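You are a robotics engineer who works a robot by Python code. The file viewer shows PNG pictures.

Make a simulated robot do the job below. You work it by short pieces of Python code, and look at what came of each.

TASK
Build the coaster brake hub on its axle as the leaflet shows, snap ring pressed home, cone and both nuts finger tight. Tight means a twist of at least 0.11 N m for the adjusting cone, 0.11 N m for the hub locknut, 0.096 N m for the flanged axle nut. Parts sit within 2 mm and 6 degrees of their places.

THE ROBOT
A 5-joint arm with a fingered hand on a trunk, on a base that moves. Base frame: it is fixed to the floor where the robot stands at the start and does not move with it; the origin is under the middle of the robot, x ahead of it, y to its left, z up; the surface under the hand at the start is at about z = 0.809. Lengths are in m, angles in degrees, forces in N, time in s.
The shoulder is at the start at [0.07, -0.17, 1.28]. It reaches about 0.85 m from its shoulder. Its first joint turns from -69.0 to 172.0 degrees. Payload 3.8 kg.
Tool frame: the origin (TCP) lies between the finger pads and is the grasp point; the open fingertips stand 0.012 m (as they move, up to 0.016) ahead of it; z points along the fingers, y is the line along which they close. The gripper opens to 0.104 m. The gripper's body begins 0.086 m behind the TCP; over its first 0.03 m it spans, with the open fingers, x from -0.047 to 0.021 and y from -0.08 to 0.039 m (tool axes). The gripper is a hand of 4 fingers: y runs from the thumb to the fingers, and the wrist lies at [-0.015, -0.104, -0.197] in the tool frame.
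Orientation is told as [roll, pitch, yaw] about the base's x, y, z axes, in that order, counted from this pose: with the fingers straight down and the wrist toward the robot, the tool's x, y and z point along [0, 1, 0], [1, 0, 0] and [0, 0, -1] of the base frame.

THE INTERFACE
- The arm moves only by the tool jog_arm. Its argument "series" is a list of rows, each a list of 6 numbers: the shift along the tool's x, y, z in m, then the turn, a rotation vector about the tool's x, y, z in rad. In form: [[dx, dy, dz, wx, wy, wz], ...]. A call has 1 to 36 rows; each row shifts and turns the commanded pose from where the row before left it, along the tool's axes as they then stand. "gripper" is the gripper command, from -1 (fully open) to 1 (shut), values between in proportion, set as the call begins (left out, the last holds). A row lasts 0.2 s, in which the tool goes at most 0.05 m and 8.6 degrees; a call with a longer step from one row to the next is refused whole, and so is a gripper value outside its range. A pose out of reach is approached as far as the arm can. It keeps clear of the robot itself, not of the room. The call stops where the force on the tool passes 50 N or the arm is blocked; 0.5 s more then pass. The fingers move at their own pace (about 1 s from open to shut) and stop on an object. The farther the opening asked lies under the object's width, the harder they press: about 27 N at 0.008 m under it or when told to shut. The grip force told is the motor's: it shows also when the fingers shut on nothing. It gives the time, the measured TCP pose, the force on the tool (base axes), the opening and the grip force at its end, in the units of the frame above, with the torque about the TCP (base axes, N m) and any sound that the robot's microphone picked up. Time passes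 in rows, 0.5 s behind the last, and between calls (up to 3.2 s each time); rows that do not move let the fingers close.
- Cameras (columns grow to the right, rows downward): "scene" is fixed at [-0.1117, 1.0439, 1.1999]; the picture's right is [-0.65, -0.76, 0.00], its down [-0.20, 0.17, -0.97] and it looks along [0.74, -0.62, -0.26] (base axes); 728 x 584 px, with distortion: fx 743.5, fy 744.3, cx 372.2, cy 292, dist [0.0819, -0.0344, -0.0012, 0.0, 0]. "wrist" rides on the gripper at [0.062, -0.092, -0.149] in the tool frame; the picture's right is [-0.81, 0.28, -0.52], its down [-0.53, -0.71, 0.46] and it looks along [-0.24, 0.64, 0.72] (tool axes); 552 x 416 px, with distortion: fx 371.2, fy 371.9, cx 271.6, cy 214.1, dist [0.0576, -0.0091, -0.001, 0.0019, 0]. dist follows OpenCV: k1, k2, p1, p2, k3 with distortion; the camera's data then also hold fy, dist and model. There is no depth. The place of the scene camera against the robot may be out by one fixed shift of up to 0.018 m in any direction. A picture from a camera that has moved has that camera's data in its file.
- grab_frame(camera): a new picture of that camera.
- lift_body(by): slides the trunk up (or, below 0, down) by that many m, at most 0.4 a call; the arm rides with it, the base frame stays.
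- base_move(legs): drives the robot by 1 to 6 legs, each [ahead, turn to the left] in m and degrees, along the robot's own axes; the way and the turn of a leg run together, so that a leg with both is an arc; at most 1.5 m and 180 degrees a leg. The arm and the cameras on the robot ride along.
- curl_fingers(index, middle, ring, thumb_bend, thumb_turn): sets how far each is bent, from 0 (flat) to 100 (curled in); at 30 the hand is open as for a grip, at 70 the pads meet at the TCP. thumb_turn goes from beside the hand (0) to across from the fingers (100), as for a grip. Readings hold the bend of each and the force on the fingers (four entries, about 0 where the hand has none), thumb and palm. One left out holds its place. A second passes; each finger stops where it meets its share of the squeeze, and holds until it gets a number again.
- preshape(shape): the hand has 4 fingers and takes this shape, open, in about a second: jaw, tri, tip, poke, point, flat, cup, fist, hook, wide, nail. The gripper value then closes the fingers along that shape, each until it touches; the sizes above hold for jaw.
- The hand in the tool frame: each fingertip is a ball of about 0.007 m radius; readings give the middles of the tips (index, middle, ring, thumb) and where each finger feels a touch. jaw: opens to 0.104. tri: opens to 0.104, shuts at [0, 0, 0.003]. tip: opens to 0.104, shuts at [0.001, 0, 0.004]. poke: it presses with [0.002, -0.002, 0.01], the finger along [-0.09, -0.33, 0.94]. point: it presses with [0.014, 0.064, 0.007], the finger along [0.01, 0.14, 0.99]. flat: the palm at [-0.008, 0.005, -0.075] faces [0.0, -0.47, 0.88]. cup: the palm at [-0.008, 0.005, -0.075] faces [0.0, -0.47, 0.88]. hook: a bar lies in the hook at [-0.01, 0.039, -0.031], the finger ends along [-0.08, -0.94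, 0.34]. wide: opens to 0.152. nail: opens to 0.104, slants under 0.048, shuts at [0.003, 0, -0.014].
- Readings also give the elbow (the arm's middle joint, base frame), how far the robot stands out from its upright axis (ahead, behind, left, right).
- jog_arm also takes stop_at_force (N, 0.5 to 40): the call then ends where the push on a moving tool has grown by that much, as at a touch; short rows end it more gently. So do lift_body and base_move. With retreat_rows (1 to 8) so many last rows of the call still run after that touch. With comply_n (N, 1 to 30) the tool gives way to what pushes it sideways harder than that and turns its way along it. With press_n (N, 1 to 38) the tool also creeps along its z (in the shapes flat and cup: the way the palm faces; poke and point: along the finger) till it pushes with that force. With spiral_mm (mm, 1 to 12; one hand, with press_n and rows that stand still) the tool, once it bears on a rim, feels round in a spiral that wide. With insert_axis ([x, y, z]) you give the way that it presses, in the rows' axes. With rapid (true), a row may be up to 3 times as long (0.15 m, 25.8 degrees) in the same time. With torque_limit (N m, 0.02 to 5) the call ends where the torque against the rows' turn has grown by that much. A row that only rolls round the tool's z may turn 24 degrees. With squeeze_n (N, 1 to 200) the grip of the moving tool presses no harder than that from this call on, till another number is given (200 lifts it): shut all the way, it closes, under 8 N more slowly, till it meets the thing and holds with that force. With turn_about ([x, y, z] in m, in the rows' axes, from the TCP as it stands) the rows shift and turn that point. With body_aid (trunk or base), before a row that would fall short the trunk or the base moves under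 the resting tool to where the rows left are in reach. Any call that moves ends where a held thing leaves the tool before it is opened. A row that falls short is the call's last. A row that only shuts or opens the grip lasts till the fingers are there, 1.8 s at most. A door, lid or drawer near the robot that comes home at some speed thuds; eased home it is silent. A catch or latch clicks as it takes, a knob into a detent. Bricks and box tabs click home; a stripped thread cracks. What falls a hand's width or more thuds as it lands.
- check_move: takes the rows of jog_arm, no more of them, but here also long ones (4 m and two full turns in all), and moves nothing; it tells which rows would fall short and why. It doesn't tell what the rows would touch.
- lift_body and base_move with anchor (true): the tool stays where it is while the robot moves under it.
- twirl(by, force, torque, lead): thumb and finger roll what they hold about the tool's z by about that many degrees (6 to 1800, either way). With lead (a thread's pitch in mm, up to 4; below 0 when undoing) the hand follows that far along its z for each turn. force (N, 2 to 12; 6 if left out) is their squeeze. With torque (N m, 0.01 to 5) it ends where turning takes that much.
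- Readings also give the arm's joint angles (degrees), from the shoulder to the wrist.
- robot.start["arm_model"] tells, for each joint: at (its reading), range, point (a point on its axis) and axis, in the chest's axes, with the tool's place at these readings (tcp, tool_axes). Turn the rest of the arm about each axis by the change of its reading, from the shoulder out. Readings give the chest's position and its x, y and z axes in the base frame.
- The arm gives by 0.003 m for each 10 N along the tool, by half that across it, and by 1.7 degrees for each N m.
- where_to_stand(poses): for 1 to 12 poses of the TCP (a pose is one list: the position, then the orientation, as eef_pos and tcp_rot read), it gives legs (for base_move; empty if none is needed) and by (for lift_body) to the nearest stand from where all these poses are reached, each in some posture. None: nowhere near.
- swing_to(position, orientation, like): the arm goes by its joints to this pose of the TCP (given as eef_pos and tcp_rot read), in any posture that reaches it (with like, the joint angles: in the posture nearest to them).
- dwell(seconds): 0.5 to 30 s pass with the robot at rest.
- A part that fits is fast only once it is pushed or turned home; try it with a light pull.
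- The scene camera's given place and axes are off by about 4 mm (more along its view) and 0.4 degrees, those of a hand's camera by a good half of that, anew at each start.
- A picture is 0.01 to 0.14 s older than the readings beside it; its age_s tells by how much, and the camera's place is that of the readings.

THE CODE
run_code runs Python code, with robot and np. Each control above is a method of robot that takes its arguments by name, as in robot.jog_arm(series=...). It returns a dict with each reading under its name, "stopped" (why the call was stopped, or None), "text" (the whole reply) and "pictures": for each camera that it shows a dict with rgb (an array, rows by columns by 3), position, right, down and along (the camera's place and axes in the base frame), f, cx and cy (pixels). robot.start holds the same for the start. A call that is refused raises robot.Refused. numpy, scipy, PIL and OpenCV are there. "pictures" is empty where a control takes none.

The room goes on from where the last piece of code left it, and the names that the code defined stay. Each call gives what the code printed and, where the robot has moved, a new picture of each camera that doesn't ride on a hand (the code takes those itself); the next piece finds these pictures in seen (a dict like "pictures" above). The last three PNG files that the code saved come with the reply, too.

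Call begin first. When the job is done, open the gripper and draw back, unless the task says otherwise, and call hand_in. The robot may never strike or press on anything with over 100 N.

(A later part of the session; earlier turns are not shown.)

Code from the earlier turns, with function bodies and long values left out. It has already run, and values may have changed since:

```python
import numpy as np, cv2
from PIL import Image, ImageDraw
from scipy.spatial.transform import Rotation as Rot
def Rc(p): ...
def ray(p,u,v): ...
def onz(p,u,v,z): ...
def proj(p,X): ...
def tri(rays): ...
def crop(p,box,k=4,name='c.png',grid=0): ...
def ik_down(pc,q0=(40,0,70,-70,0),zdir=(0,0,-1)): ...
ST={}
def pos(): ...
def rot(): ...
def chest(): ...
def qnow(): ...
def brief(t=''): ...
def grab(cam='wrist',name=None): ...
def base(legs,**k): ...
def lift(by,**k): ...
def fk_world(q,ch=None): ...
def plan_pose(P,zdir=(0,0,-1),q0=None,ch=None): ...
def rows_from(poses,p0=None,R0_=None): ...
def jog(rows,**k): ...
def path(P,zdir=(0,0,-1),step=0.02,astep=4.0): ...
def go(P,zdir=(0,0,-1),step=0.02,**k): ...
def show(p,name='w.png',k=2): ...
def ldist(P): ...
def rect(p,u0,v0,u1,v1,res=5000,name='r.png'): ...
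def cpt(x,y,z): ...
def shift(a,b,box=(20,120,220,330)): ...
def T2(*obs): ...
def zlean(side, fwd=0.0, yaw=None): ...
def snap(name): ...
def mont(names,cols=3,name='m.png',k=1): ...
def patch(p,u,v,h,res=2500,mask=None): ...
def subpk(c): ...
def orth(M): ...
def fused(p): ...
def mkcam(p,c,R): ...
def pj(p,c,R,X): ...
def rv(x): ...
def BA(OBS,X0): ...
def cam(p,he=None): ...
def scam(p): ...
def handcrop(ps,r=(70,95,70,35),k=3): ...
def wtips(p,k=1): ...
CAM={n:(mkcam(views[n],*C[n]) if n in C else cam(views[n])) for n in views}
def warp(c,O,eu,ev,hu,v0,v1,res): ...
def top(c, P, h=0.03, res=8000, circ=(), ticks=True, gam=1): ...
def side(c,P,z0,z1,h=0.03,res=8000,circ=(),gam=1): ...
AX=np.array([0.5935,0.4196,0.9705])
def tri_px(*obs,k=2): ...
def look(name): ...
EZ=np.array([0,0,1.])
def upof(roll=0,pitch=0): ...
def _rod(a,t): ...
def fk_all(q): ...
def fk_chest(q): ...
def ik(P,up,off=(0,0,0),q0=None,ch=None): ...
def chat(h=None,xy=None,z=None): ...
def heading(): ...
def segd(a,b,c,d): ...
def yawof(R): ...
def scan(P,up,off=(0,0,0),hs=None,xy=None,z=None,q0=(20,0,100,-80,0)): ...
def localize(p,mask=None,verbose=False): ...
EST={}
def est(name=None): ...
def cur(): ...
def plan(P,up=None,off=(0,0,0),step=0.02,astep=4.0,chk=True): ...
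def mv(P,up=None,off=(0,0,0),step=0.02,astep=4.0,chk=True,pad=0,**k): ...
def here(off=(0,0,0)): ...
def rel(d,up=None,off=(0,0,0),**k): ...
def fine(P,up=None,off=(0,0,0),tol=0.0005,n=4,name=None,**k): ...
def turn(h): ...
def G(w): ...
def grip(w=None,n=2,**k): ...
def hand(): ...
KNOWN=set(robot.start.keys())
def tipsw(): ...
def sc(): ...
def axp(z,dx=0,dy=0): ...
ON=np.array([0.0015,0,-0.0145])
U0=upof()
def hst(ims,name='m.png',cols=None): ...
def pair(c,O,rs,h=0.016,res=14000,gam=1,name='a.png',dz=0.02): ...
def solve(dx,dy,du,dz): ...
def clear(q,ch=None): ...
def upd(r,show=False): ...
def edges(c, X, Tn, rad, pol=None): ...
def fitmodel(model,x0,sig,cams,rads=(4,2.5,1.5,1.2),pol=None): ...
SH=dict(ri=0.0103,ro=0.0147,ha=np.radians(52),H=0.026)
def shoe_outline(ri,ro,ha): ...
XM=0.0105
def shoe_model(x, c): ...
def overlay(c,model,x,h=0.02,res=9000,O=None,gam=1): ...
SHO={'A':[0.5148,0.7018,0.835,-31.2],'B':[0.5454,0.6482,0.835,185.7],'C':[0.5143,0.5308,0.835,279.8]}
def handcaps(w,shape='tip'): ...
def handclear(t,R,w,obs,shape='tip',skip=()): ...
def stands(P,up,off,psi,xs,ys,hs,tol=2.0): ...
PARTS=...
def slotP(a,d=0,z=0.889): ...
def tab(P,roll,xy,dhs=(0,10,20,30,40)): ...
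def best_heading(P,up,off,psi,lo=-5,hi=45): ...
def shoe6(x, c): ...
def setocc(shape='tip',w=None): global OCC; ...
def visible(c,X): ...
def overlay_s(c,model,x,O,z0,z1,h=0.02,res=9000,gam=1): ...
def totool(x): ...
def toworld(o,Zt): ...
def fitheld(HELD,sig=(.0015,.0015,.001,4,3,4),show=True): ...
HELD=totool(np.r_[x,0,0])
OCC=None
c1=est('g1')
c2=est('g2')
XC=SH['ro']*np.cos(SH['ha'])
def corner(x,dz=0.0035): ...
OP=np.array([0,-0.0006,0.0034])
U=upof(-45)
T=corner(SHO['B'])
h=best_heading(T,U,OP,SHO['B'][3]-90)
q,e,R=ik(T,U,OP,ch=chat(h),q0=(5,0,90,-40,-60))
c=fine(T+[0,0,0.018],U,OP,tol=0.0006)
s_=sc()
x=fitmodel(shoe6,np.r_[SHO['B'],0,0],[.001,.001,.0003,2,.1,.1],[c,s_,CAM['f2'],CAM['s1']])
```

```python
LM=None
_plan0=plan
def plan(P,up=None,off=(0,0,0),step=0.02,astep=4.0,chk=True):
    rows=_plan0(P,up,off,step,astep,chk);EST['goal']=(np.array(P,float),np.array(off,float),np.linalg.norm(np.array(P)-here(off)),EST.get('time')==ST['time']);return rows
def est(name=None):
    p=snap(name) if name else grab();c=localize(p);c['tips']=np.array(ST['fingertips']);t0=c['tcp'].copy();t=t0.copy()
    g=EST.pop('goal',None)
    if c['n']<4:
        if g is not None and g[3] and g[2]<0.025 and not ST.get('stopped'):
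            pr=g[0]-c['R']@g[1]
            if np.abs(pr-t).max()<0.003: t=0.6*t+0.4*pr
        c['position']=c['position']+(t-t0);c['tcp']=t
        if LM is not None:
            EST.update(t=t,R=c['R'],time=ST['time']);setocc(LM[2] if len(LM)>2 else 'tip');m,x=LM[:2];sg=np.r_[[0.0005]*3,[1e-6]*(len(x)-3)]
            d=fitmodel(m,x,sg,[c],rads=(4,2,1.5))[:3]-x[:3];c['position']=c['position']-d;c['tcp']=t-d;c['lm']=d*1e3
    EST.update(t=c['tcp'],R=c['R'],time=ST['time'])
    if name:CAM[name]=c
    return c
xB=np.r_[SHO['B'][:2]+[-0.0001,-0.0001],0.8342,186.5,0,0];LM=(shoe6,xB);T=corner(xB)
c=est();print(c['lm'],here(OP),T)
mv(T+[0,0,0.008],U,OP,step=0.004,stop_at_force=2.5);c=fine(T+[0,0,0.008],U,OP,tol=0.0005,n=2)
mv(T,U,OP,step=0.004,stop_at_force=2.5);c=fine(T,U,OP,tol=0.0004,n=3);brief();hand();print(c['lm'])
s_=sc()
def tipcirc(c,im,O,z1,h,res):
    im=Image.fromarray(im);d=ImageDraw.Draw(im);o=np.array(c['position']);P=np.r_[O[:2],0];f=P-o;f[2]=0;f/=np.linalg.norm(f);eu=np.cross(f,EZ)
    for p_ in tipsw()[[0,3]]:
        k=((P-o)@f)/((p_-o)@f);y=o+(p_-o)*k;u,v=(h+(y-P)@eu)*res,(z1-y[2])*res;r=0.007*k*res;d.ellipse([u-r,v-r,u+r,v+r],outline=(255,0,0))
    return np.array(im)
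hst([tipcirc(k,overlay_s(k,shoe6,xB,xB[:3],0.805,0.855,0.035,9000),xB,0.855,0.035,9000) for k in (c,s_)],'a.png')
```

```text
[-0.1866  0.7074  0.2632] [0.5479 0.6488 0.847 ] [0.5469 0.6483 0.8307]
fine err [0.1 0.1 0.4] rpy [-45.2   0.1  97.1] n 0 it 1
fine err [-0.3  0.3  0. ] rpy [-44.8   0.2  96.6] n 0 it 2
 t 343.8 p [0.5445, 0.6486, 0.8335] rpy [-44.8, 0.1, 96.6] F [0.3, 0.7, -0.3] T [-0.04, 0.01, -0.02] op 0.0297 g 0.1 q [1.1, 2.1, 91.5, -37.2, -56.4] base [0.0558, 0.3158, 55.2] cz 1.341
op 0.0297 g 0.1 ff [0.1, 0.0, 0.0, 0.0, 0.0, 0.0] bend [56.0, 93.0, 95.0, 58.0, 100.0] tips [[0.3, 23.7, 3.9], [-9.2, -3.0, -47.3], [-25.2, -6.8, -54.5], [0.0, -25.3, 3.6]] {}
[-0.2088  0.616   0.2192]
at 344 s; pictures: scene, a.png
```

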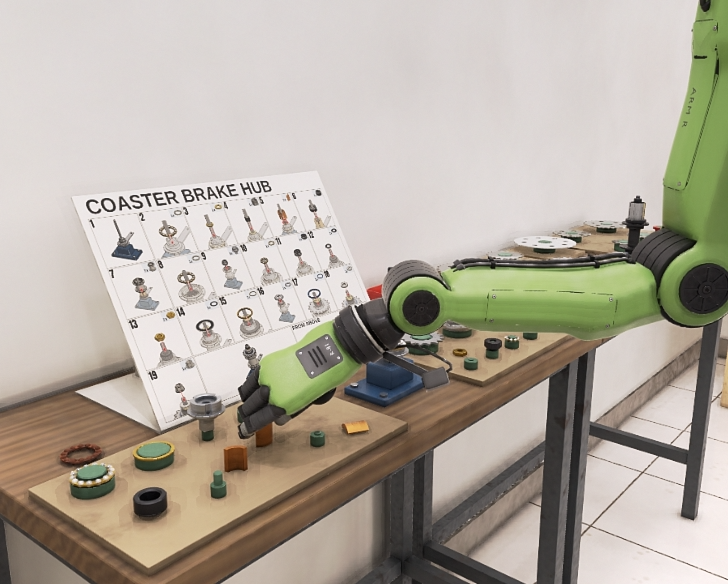

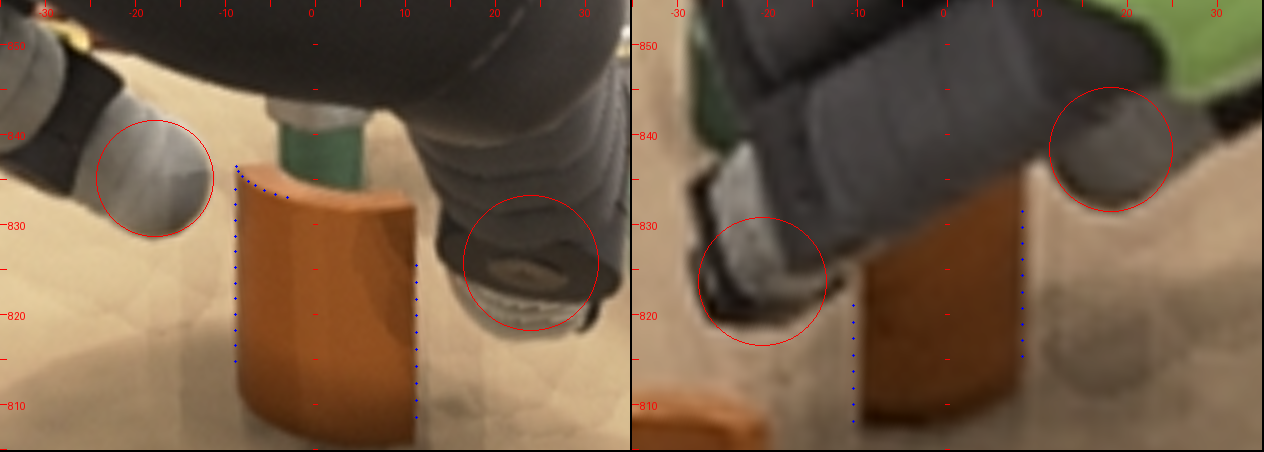

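```python
HELD=totool(xB);LM=None
r=grip(None,n=2,squeeze_n=3);hand()
def touches(n=6):
    A=[]
    for i in range(n):
        jog([[0]*6]);t=ST.get('touch')
        if t and t[0] is not None and t[3] is not None:A.append([t[0],t[3]])
    print('touch mean',np.mean(A,0)*1e3 if A else None,'g',ST['grip_force'],'op',ST['opening'])
if not r['stopped']:
    touches(3);x=fitheld(HELD)
```

```text
STOPPED: stopped in row 2: the held thing left the tool; the commanded pose is now the measured one
op 0.0006 g 0.0 ff [0.1, 0.0, 0.0, 0.1, 0.1, 0.0] bend [67.0, 93.0, 95.0, 68.0, 100.0] tips [[1.2, 6.6, 5.2], [-9.2, -3.0, -47.3], [-24.8, -6.6, -56.2], [-0.3, -11.4, 3.4]] {}
at 346 s; pictures: scene
```

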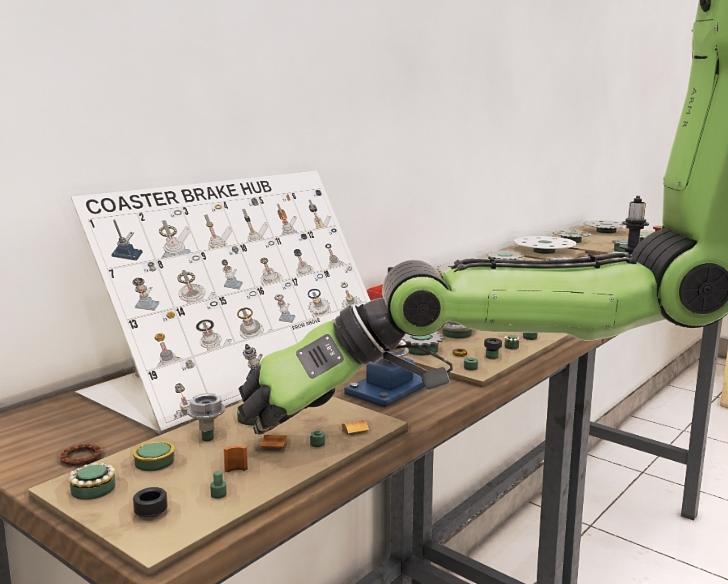

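```python
OCC=None
rel([0,0,0.06],U,OP);grip(0.02,squeeze_n=10);mv([0.55,0.62,0.93],U0,OP)
mv([0.555,0.62,0.90],U0,OP);c1=est('g3')
mv([0.53,0.62,0.90],U0,OP);c2=est('g4')
O=[0.525,0.65,0.814]
hst([top(c1,O,0.035,7000),top(c2,O,0.035,7000),side(sc(),O,0.79,0.84,0.035,7000)],'b.png')
```

```text
at 355 s; pictures: scene, b.png
```

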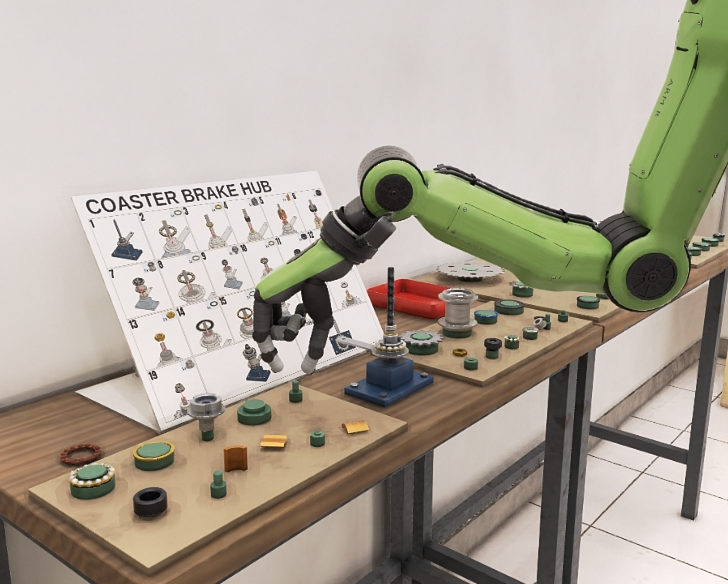

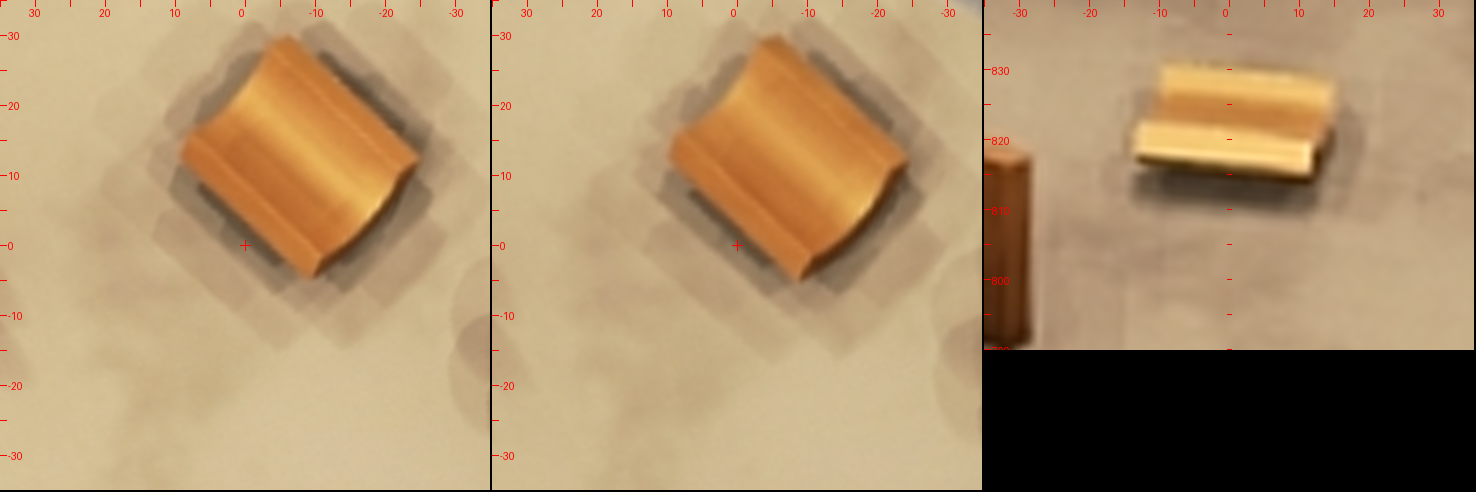

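```python
PARTS['B']=(0.5375,0.642,0.017,0.818)
xA=np.r_[SHO['A'][:2],0.8342,SHO['A'][3],0,0];T=corner(xA,0.014);h=best_heading(T,U0,OP,xA[3]+90)
q,e,R=ik(T,U0,OP,ch=chat(h));print(handclear(T-R@OP,R,0.032,PARTS,skip='A'))
rel([0,0,0.03],U0,OP);turn(h);grip(0.032,squeeze_n=10);LM=(shoe6,xA)
mv(T+[0,0,0.06],U0,OP);mv(T+[0,0,0.027],U0,OP,stop_at_force=3);c=fine(T+[0,0,0.027],U0,OP,tol=0.0005,n=3)
mv(T,U0,OP,step=0.005,stop_at_force=2.5);c=fine(T,U0,OP,tol=0.0004,n=3);brief();hand();print(c['lm']);LM=None
s_=sc()
hst([tipcirc(k,overlay_s(k,shoe6,xA,xA[:3],0.80,0.85,0.035,9000),xA,0.85,0.035,9000) for k in (c,s_)]+[overlay(c,shoe6,xA,0.025,9000,O=T)],'a.png')
```

```text
heading (np.float64(45.0), np.float64(60.7), [21.0, -10.0, 70.0, -56.0, -15.0], (0.074, 'wrist-table'))
[(23.5, 'ring2', 'driver'), (24.4, 'ring1', 'driver'), (28.7, 'thumb0', 'B')]
NEW out of reach, approached as far as the arm can row 1 (row 1: the arm would meet the robot's body; short by 0.011 m and 0.0 degrees)
fine err [ 0.2 -0.4  0.2] rpy [ 0.2 -0.1 61.1] n 0 it 2
fine err [ 0.3 -0.1 -0.2] rpy [ 0.  -0.4 60.5] n 0 it 3
 t 366.0 p [0.514, 0.705, 0.8248] rpy [0.0, -0.5, 60.5] F [0.1, -1.0, 0.4] T [-0.05, 0.0, 0.0] op 0.0328 g 0.1 q [20.9, -9.7, 71.2, -55.9, -15.0] base [0.0527, 0.3121, 44.6] cz 1.341
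op 0.0328 g 0.1 ff [0.1, 0.0, 0.1, 0.1, 0.0, 0.1] bend [57.0, 93.0, 95.0, 58.0, 100.0] tips [[0.3, 22.8, 3.3], [-8.2, -3.6, -47.6], [-24.5, -7.2, -54.9], [0.1, -24.0, 2.8]] {}
[0.2091 0.6173 0.4248]
at 366 s; pictures: scene, a.png
```

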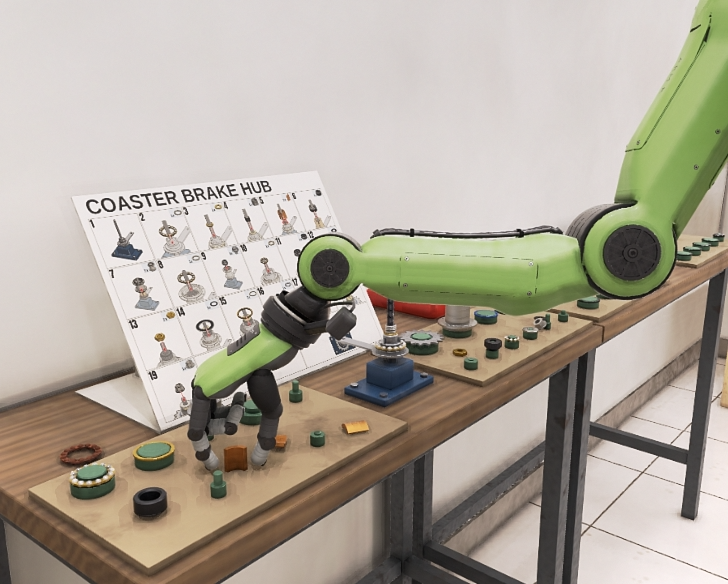

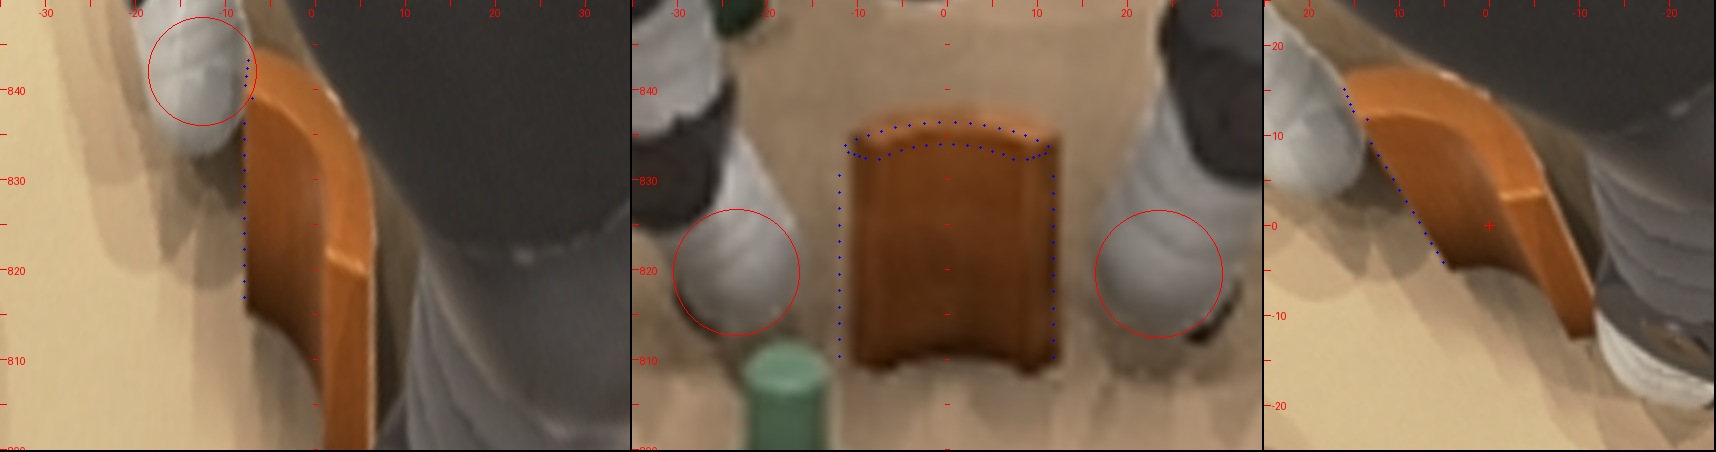

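```python
rel([-0.0003,-0.0005,0],U0,OP)
ims=[];ims2=[]
def peek():
    p=grab();k=mkcam(p,c['position'],Rc(c));ims.append(top(k,T+[0,0,0.008],0.025,7000,ticks=False));ims2.append(side(sc(),T,0.803,0.843,0.025,7000))
c=est();peek()
for w in (0.028,0.0245,0.023,0.0215):
    r=grip(w,n=3,squeeze_n=2);hand();peek()
    if r['stopped'] or (ST['finger forces'][0]>0.5 and ST['finger forces'][4]>0.5):break
hst(ims+ims2,'a.png',len(ims))
```

```text
op 0.029 g 0.0 ff [0.0, 0.0, 0.0, 0.1, 0.1, 0.1] bend [58.0, 93.0, 95.0, 59.0, 100.0] tips [[-0.1, 21.8, 3.8], [-8.2, -3.6, -47.6], [-24.5, -7.2, -54.9], [-0.2, -22.0, 2.5]] {}
op 0.0249 g 0.0 ff [0.0, 0.0, 0.0, 0.0, 0.0, 0.1] bend [60.0, 93.0, 95.0, 60.0, 100.0] tips [[-0.1, 19.9, 3.4], [-8.2, -3.6, -47.6], [-24.5, -7.2, -54.9], [0.5, -19.6, 3.1]] {}
op 0.0252 g 1.6 ff [0.9, 0.0, 0.0, 0.0, 1.0, 0.0] bend [62.0, 95.0, 97.0, 61.0, 100.0] tips [[0.7, 18.1, 2.8], [-8.5, -3.0, -50.0], [-24.1, -6.9, -57.8], [0.3, -19.1, 3.6]] {'touch': [[-0.0006, 0.0123, 0.003], None, None, [0.0, -0.0123, 0.0027]]}
at 370 s; pictures: scene, a.png
```

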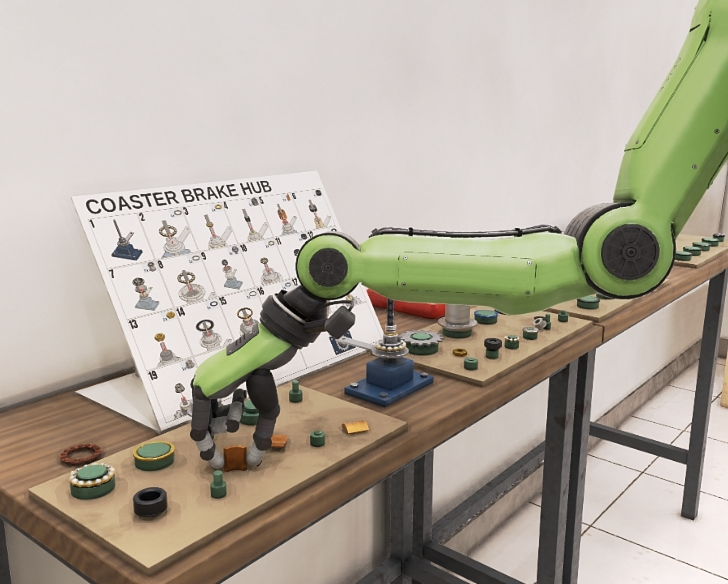

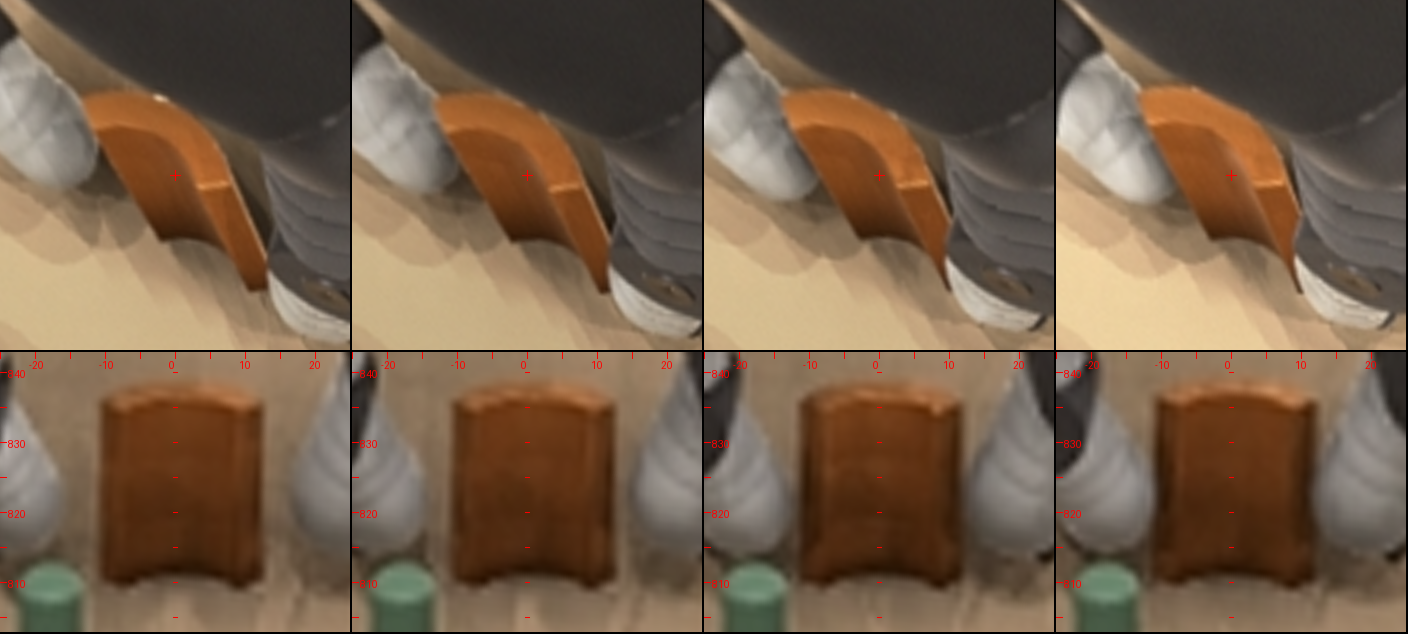

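```python
SH['H']=0.026
xA=np.r_[xA[:2]+[-0.0003,-0.0004],0.835,xA[3],0,0];ims=[];ims2=[];peek();c=est();HELD=totool(xA)
rel([0,0,0.003],U0,OP,step=0.0015);hand();peek()
upd(robot.dwell(seconds=4));hand();peek()
hst(ims+ims2,'b.png',len(ims))
```

```text
op 0.0248 g 2.0 ff [1.0, 0.1, 0.1, 0.0, 0.9, 0.0] bend [62.0, 95.0, 97.0, 61.0, 100.0] tips [[0.7, 18.1, 2.8], [-8.8, -4.1, -50.8], [-24.1, -6.9, -57.8], [0.3, -19.1, 3.6]] {'touch': [[-0.0006, 0.0125, 0.004], None, None, [0.0007, -0.0119, 0.0036]]}
op 0.0229 g 0.1 ff [0.1, 0.0, 0.1, 0.0, 0.0, 0.0] bend [60.0, 93.0, 95.0, 61.0, 100.0] tips [[-0.1, 19.3, 3.7], [-7.7, -4.2, -46.6], [-24.2, -7.3, -55.0], [0.3, -19.1, 3.6]] {}
at 374 s; pictures: scene, b.png
```

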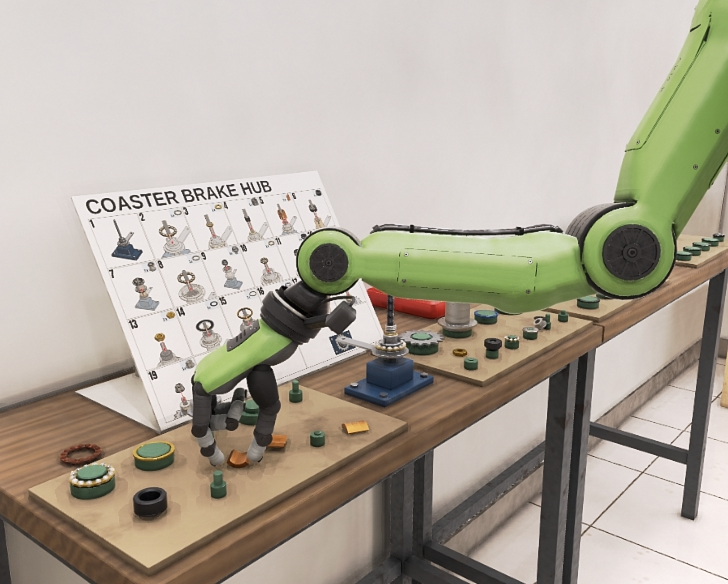

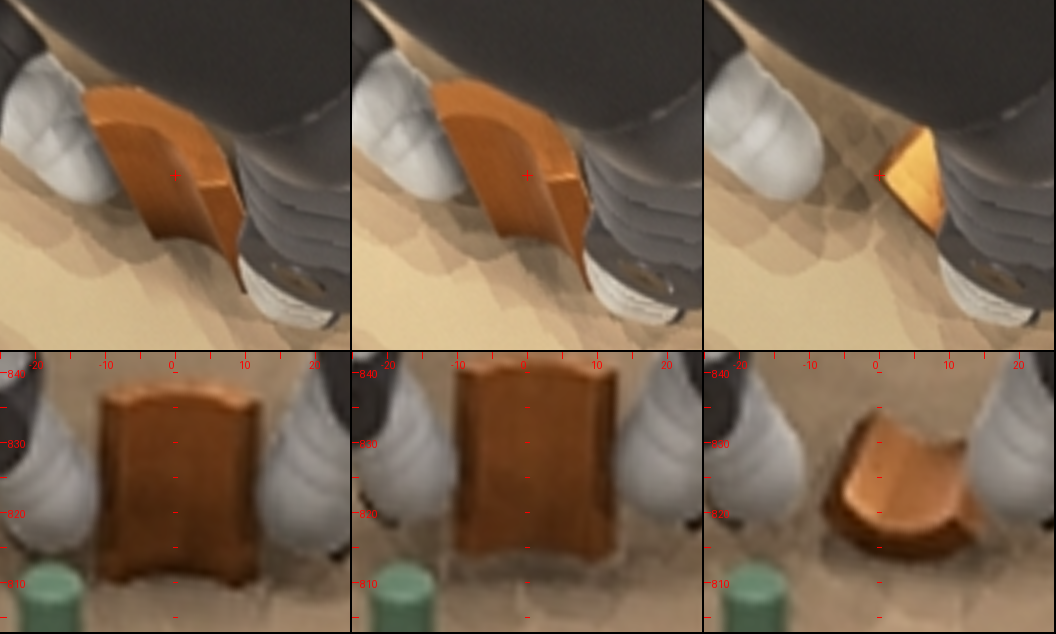

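```python
lib8=r'''
def inside_shoe(P,m=0.0003):
    r=np.hypot(P[...,0],P[...,1]);a=np.abs(np.arctan2(P[...,1],P[...,0]))
    return (r>SH['ri']+m)&(r<SH['ro']-m)&(a<SH['ha']-m/0.012)&(np.abs(P[...,2])<SH['H']/2-m)
def shoe_edges():
    ri,ro,ha,H=SH['ri'],SH['ro'],SH['ha'],SH['H'];P,T,N=shoe_outline(ri,ro,ha)
    Ps=[P+[0,0,H/2],P-[0,0,H/2]];Ts=[T,T];Ns=[N,N];zs=np.linspace(-H/2+0.002,H/2-0.002,12)
    for r in(ri,ro):
        for a in(-ha,ha):
            Ps.append(np.c_[np.tile([r*np.cos(a),r*np.sin(a)],(12,1)),zs]);Ts.append(np.tile(EZ,(12,1)));Ns.append(np.tile([np.cos(a),np.sin(a),0],(12,1)))
    return np.vstack(Ps),np.vstack(Ts),np.vstack(Ns),zs
XG=0.0108
def shoeR(R0_):
    # x: centre of mass, then a small turn (degrees, world axes) from R0_; shoe axes: X convex, Y chord, Z along
    P0,T0,N0,zs=shoe_edges()
    def m(x,c):
        Z=rv(np.radians(x[3:6]))@R0_;cl=(np.array(c['position'])-x[:3])@Z+[XG,0,0];ang=np.arctan2(cl[1],cl[0]);P,T,N=[P0],[T0],[N0];w=[np.ones(len(P0))]
        for sg in(-1,1):
            a=(ang+sg*np.arccos(SH['ro']/np.hypot(*cl[:2]))+np.pi)%(2*np.pi)-np.pi;n=np.array([np.cos(a),np.sin(a),0])
            P.append(n*SH['ro']+zs[:,None]*EZ);T.append(np.tile(EZ,(12,1)));N.append(np.tile(n,(12,1)));w.append(np.full(12,float(abs(a)<SH['ha']-0.15)))
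        P,T,N,w=np.vstack(P),np.vstack(T),np.vstack(N),np.concatenate(w)
        D=cl-P;D/=np.linalg.norm(D,axis=1)[:,None];w=w*~inside_shoe(P[:,None]+D[:,None]*np.arange(0.001,0.035,0.001)[None,:,None]).any(1)
        X=x[:3]+(P-[XG,0,0])@Z.T
        if OCC is not None:w=w*visible(c,X)
        return X,X+1e-4*T@Z.T,X+1e-4*N@Z.T,w
    return m
def fitshoe(P,R,cams,sig=(.002,.002,.002,6,6,6),rads=(4,3,2,1.5,1.2)):
    x=fitmodel(shoeR(R),np.r_[P,0,0,0],sig,cams,rads);return x[:3],rv(np.radians(x[3:]))@R
def lying(ax,convex_up):
    Z=np.array([np.cos(np.radians(ax)),np.sin(np.radians(ax)),0]);X=EZ*(1 if convex_up else -1);return np.c_[X,np.cross(Z,X),Z]
def standing(cv): return _rod(EZ,np.radians(cv))
def ovs(c,P,R,h=0.025,res=8000):
    # view straight along the camera's ray, world z up
    o=np.array(c['position']);f=P-o;f/=np.linalg.norm(f);eu=np.cross(f,EZ);eu/=np.linalg.norm(eu);ev=np.cross(eu,f)
    im=Image.fromarray(warp(c,np.array(P),eu,ev,h,-h,h,res));d=ImageDraw.Draw(im)
    if R is not None:
        X,_,_,w=shoeR(R)(np.r_[P,0,0,0],c)
        for p_,w_ in zip(X,w):
            if w_==0:continue
            y=o+(p_-o)*((P-o)@f)/((p_-o)@f)-P;u,v=(h+y@eu)*res,(h-y@ev)*res;d.ellipse([u-.8,v-.8,u+.8,v+.8],fill=(0,0,255))
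    return np.array(im)
def desc(P,R):
    az=lambda v:round(float(np.degrees(np.arctan2(v[1],v[0]))),1);el=lambda v:round(float(np.degrees(np.arcsin(np.clip(v[2],-1,1)))),1)
    return 'P %s convex az/el %s %s chord %s %s axis %s %s'%(np.round(P,4),az(R[:,0]),el(R[:,0]),az(R[:,1]),el(R[:,1]),az(R[:,2]),el(R[:,2]))
'''
open('lib8.py','w').write(lib8);exec(lib8);OCC=None;LM=None
KNOWN.add('x')
grip(0.036,squeeze_n=10);rel([0,0,0.08],U0,OP);grip(0.016)
mv([0.545,0.665,0.90],U0,OP);c1=est('g5')
mv([0.56,0.62,0.91],U0,OP);c2=est('g6')
O=[0.528,0.67,0.814]
hst([top(c1,O,0.05,6000),top(c2,O,0.05,6000)],'b.png')
```

```text
NEW out of reach, approached as far as the arm can row 2 (row 2: the arm would meet the robot's body; short by 0.005 m and 0.0 degrees)
at 380 s; pictures: scene, b.png
```

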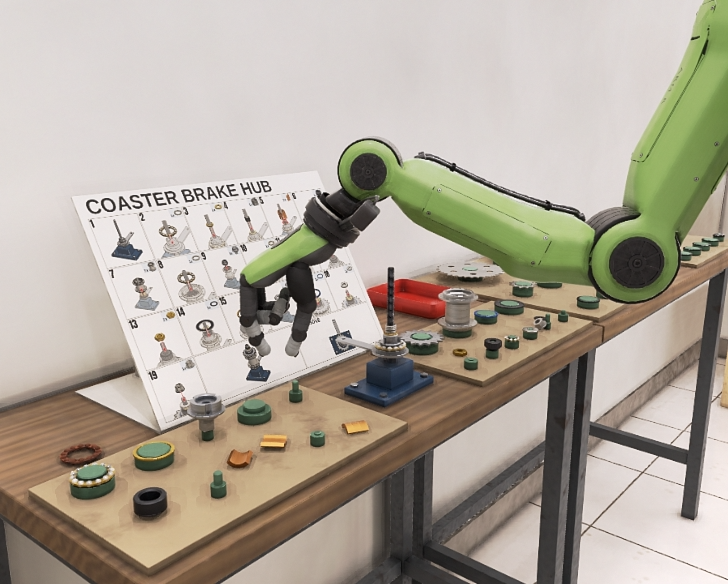

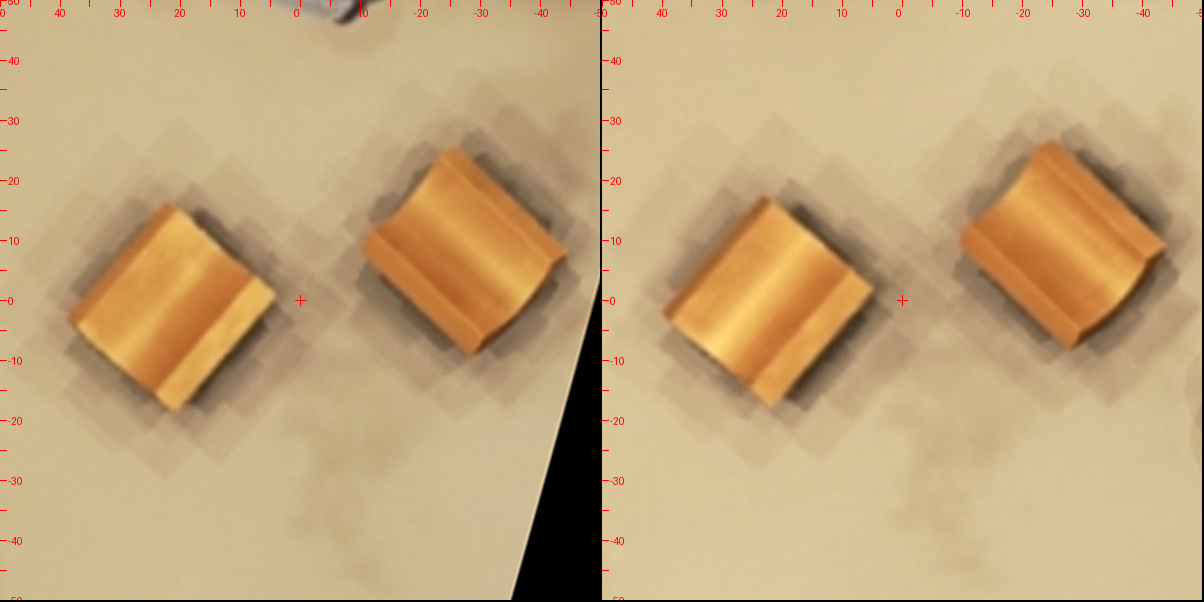

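```python
s_=sc();SP={}
Ra=lying(-41,False);Ra=rv(Ra[:,2]*np.radians(0))@Ra
best=[]
for t in (-18,0,18):
    R_=rv(Ra[:,2]*np.radians(t))@Ra;P,R=fitshoe([0.5272,0.6915,0.813],R_,[CAM['g5'],CAM['g6'],s_],(.002,.002,.0005,8,8,5));print(t,desc(P,R));best.append((P,R))
SP['B']=fitshoe([0.5368,0.6428,0.813],lying(228,False),[CAM['g3'],CAM['g4'],CAM['g5'],CAM['g6'],s_],(.002,.002,.0005,8,8,5));print(desc(*SP['B']))
SP['C']=fitshoe([0.510,0.547,0.8138],lying(72,True),[CAM['g1'],CAM['g2'],s_],(.002,.002,.0005,2,2,5));print(desc(*SP['C']))
hst([ovs(CAM['g5'],*b,0.02) for b in best]+[ovs(CAM['g5'],*SP['B'],0.02),ovs(CAM['g1'],*SP['C'],0.02)]+[ovs(s_,*b,0.02) for b in best]+[ovs(s_,*SP['B'],0.02),ovs(s_,*SP['C'],0.02)],'a.png',5)
PARTS['A']=(0.5272,0.6915,0.017,0.82)
for d in (0,0.004):
    T=np.r_[np.array([0.5272,0.6915])+d*Ra[:2,2],0.8205];h=best_heading(T,U0,ON,49);q,e,R=ik(T,U0,ON,ch=chat(h));print(handclear(T-R@ON,R,0.034,PARTS,'nail',skip='A'))
```

```text
-18 P [0.5265 0.6908 0.8143] convex az/el 50.2 -88.0 chord 49.8 2.0 axis -40.2 -0.0
0 P [0.5265 0.6909 0.8143] convex az/el 50.8 -87.3 chord 49.9 2.7 axis -40.1 -0.0
18 P [0.5265 0.6909 0.8143] convex az/el 51.0 -86.9 chord 49.9 3.1 axis -40.1 -0.1
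P [0.5363 0.6423 0.8143] convex az/el -49.6 -88.0 chord -42.9 2.0 axis -132.9 0.2
P [0.5102 0.5471 0.8148] convex az/el -15.5 87.5 chord -17.9 -2.5 axis 72.1 -0.1
heading (np.float64(62.0), np.float64(48.9), [11.0, 9.0, 82.0, -57.0, 14.0], (0.056, 'wrist-table'))
[(-0.7, 'ring2', 'driver'), (1.7, 'ring1', 'driver'), (13.0, 'palm', 'driver')]
heading (np.float64(61.0), np.float64(48.9), [12.0, 8.0, 81.0, -57.0, 13.0], (0.056, 'wrist-table'))
[(-4.3, 'ring2', 'driver'), (-1.8, 'ring1', 'driver'), (11.6, 'middle2', 'driver')]
at 380 s; pictures: a.png
```

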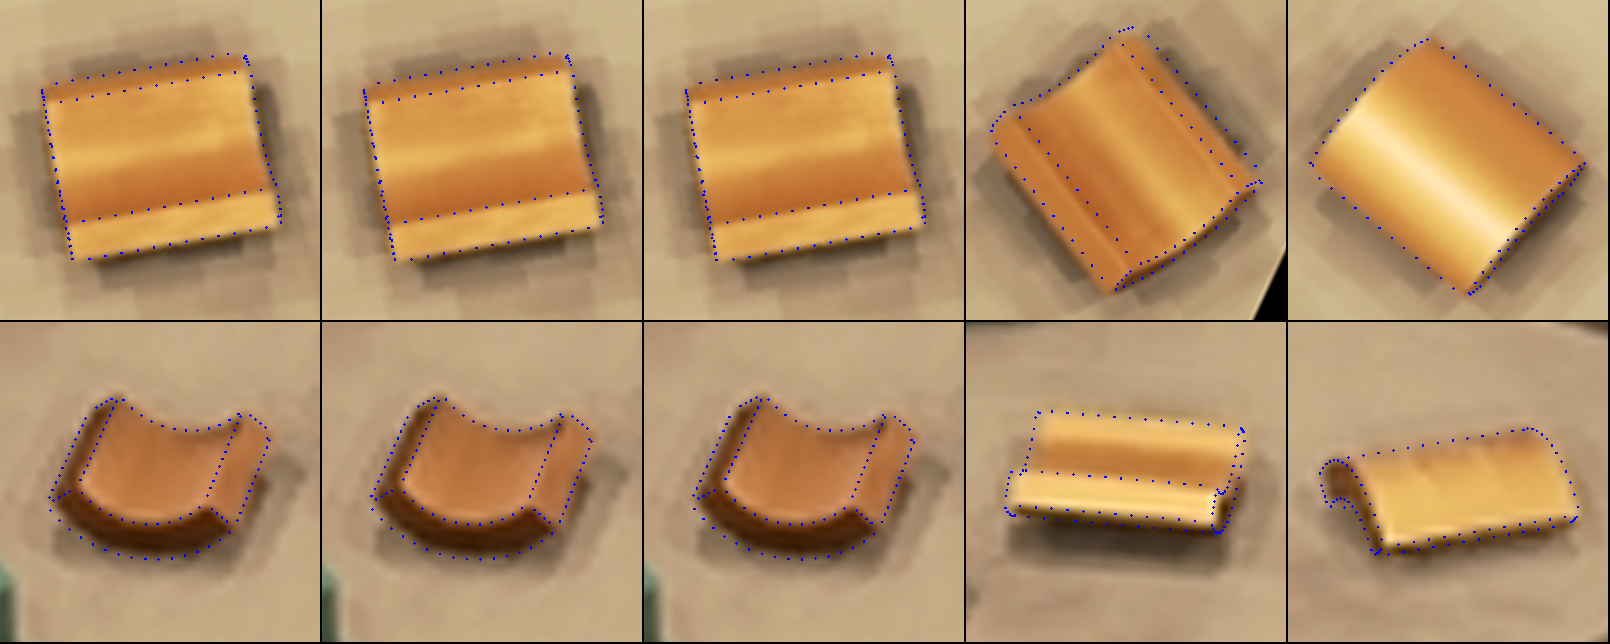

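```python
SH['H']=0.0255;MAT=0.810;SP['A']=best[1]
P,R=SP['A'];T=np.r_[P[:2]-0.005*R[:2,2],MAT+0.0112];ON=np.array([0.0015,-0.0005,-0.0143])
h=best_heading(T,U0,ON,49.9);q,e,Rr=ik(T,U0,ON,ch=chat(h));print(handclear(T-Rr@ON,Rr,0.032,PARTS,'nail',skip='A'))
rel([0,0,0.04],U0,OP);turn(h);upd(robot.preshape(shape='nail'));grip(0.031,squeeze_n=20)
LM=(shoeR(R),np.r_[P,0,0,0],'nail')
mv(T+[0,0,0.07],U0,ON);mv(T+[0,0,0.012],U0,ON,step=0.008,stop_at_force=2.5);c=fine(T+[0,0,0.012],U0,ON,tol=0.0006,n=2)
mv(T,U0,ON,step=0.004,stop_at_force=2.5);c=fine(T,U0,ON,tol=0.0005,n=3);brief();hand();print(c['lm']);LM=None
def hold_now(P,R):
    t,Rt=cur();return Rt.T@(P-t),Rt.T@R
def held_w(H):
    t,Rt=cur();return t+Rt@H[0],Rt@H[1]
def see_held(H,shape='nail',sig=(.0015,.0015,.0015,6,6,6),name='a.png',pre=(),h=0.025,res=10000):
    global OCC
    c=est();s_=sc();setocc(shape);P,R=fitshoe(*held_w(H),[c,s_],sig);print(desc(P,R));ims=[ovs(c,P,R,h,res),ovs(s_,P,R,h,res)];OCC=None
    if name:hst(list(pre)+ims,name)
    H2=hold_now(P,R);print('in hand',H2[0]*1e3,'turned',np.degrees(Rot.from_matrix(H2[1]@H[1].T).as_rotvec()).round(1));return H2
H=hold_now(P,R);a0=ovs(sc(),P,R,0.025,10000)
r=grip(None,n=2,squeeze_n=3);hand();H=see_held(H,pre=[a0])
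```

```text
heading (np.float64(62.0), np.float64(49.7), [11.0, 8.0, 82.0, -57.0, 13.0], (0.057, 'wrist-table'))
[(4.6, 'ring2', 'driver'), (6.7, 'ring1', 'driver'), (14.6, 'palm', 'driver')]
fine err [-0.1  0.2 -0.2] rpy [-0.1 -0.1 49.9] n 0 it 1
fine err [0.  0.1 0. ] rpy [ 0.1  0.  49.8] n 0 it 1
 t 393.0 p [0.5249, 0.6928, 0.807] rpy [0.1, 0.0, 49.8] F [-0.8, -0.2, -0.1] T [-0.01, 0.01, 0.01] op 0.0304 g 0.1 q [11.5, 7.5, 82.0, -57.2, 12.4] base [0.0553, 0.313, 61.6] cz 1.341
op 0.0304 g 0.1 ff [0.1, 0.0, 0.1, 0.0, 0.1, 0.0] bend [70.0, 93.0, 95.0, 50.0, 100.0] tips [[1.7, 21.8, -13.2], [-9.3, -4.6, -47.0], [-25.2, -6.9, -55.2], [2.7, -22.5, -14.7]] {}
[ 0.4377 -0.0774  0.1726]
op 0.0116 g 2.9 ff [0.7, 0.0, 0.1, 0.1, 0.4, 0.0] bend [74.0, 97.0, 99.0, 50.0, 100.0] tips [[3.8, 10.8, -14.2], [-8.8, -4.7, -52.9], [-24.8, -5.3, -60.7], [2.9, -14.9, -15.5]] {'touch': [[0.0026, 0.0051, -0.0098], None, None, [0.0035, -0.0141, -0.0076]]}
P [0.5253 0.6882 0.8144] convex az/el 49.6 -83.5 chord 48.7 6.5 axis -41.3 -0.1
in hand [-3.5302 -3.511  -7.1519] turned [-3.8  0.   1.2]
at 395 s; pictures: scene, a.png
```

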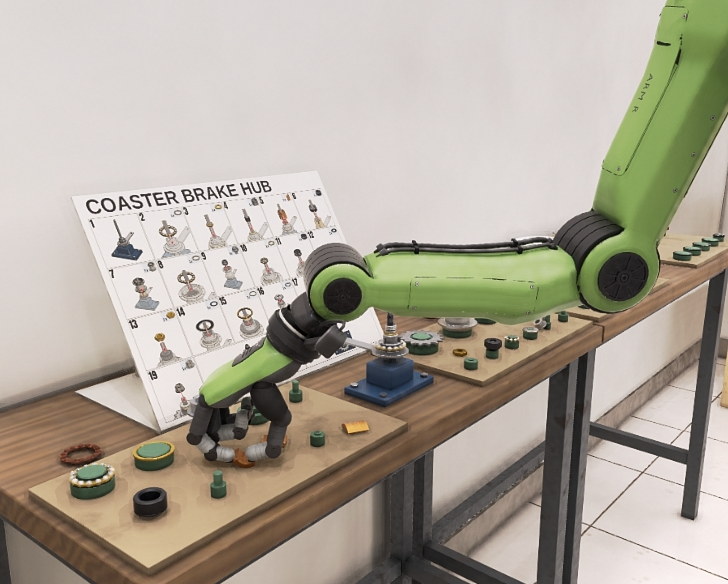

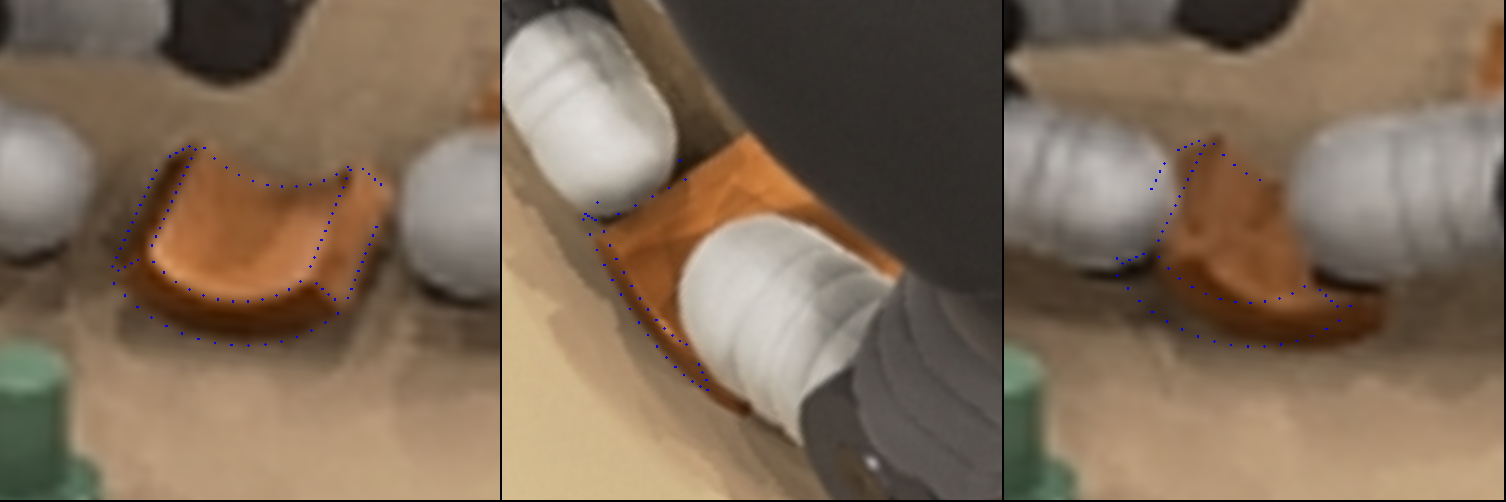

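```python
grip(0.034,squeeze_n=10);rel([0,0,0.05],U0,ON);upd(robot.preshape(shape='tip'));grip(0.031,squeeze_n=10)
mv([0.545,0.675,0.88],U0,OP);c=est('g7');s_=sc()
P,R=fitshoe(SP['A'][0]+[-0.001,-0.001,0],SP['A'][1],[c,s_],(.003,.003,.0003,3,3,5),(6,4,3,2,1.5,1.2));SP['A']=(P,R);print(desc(P,R));ims=[ovs(c,P,R),ovs(s_,P,R)]
T=np.r_[P[:2]-0.001*R[:2,2],MAT+0.0072];q,e,Rr=ik(T,U0,OP);print(handclear(T-Rr@OP,Rr,0.031,PARTS,skip='A'))
LM=(shoeR(R),np.r_[P,0,0,0],'tip')
mv(T+[0,0,0.012],U0,OP,step=0.008,stop_at_force=2.5);c=fine(T+[0,0,0.012],U0,OP,tol=0.0006,n=2)
mv(T,U0,OP,step=0.003,stop_at_force=2.0);c=fine(T,U0,OP,tol=0.0004,n=2);brief();hand();print(c['lm']);LM=None
hst(ims+[ovs(c,P,R),ovs(sc(),P,R)],'a.png')
```

```text
P [0.5256 0.6902 0.8144] convex az/el -116.1 -86.0 chord 55.9 -4.0 axis -34.1 0.6
[(3.7, 'ring2', 'driver'), (5.0, 'ring1', 'driver'), (16.9, 'thumb0', 'B')]
fine err [-1.1 -0.  -0.1] rpy [-0.2 -0.2 49.4] n 0 it 2
STOPPED: stopped in row 5: the force on the tool changed by as much as was asked; the commanded pose now lies on the ro
fine err [ 0.3 -1.1 -0.7] rpy [ 0.   0.  49.4] n 0 it 2
 t 408.8 p [0.5237, 0.6918, 0.8212] rpy [0.0, 0.0, 49.4] F [-1.2, -0.1, 5.1] T [-0.06, 0.12, -0.02] op 0.0322 g 0.1 q [11.4, 7.9, 84.7, -59.9, 12.8] base [0.0553, 0.313, 61.6] cz 1.3406
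op 0.0322 g 0.1 ff [0.4, 0.1, 0.1, 0.0, 4.2, 0.1] bend [57.0, 93.0, 95.0, 58.0, 100.0] tips [[-0.1, 24.7, 4.1], [-7.9, -4.0, -46.9], [-25.6, -6.0, -55.0], [-0.5, -24.4, 2.6]] {'touch': [[0.002, 0.026, 0.0124], None, None, [0.0043, -0.028, 0.0129]]}
[-0.0631 -0.2501 -0.1563]
at 409 s; pictures: scene, a.png
```

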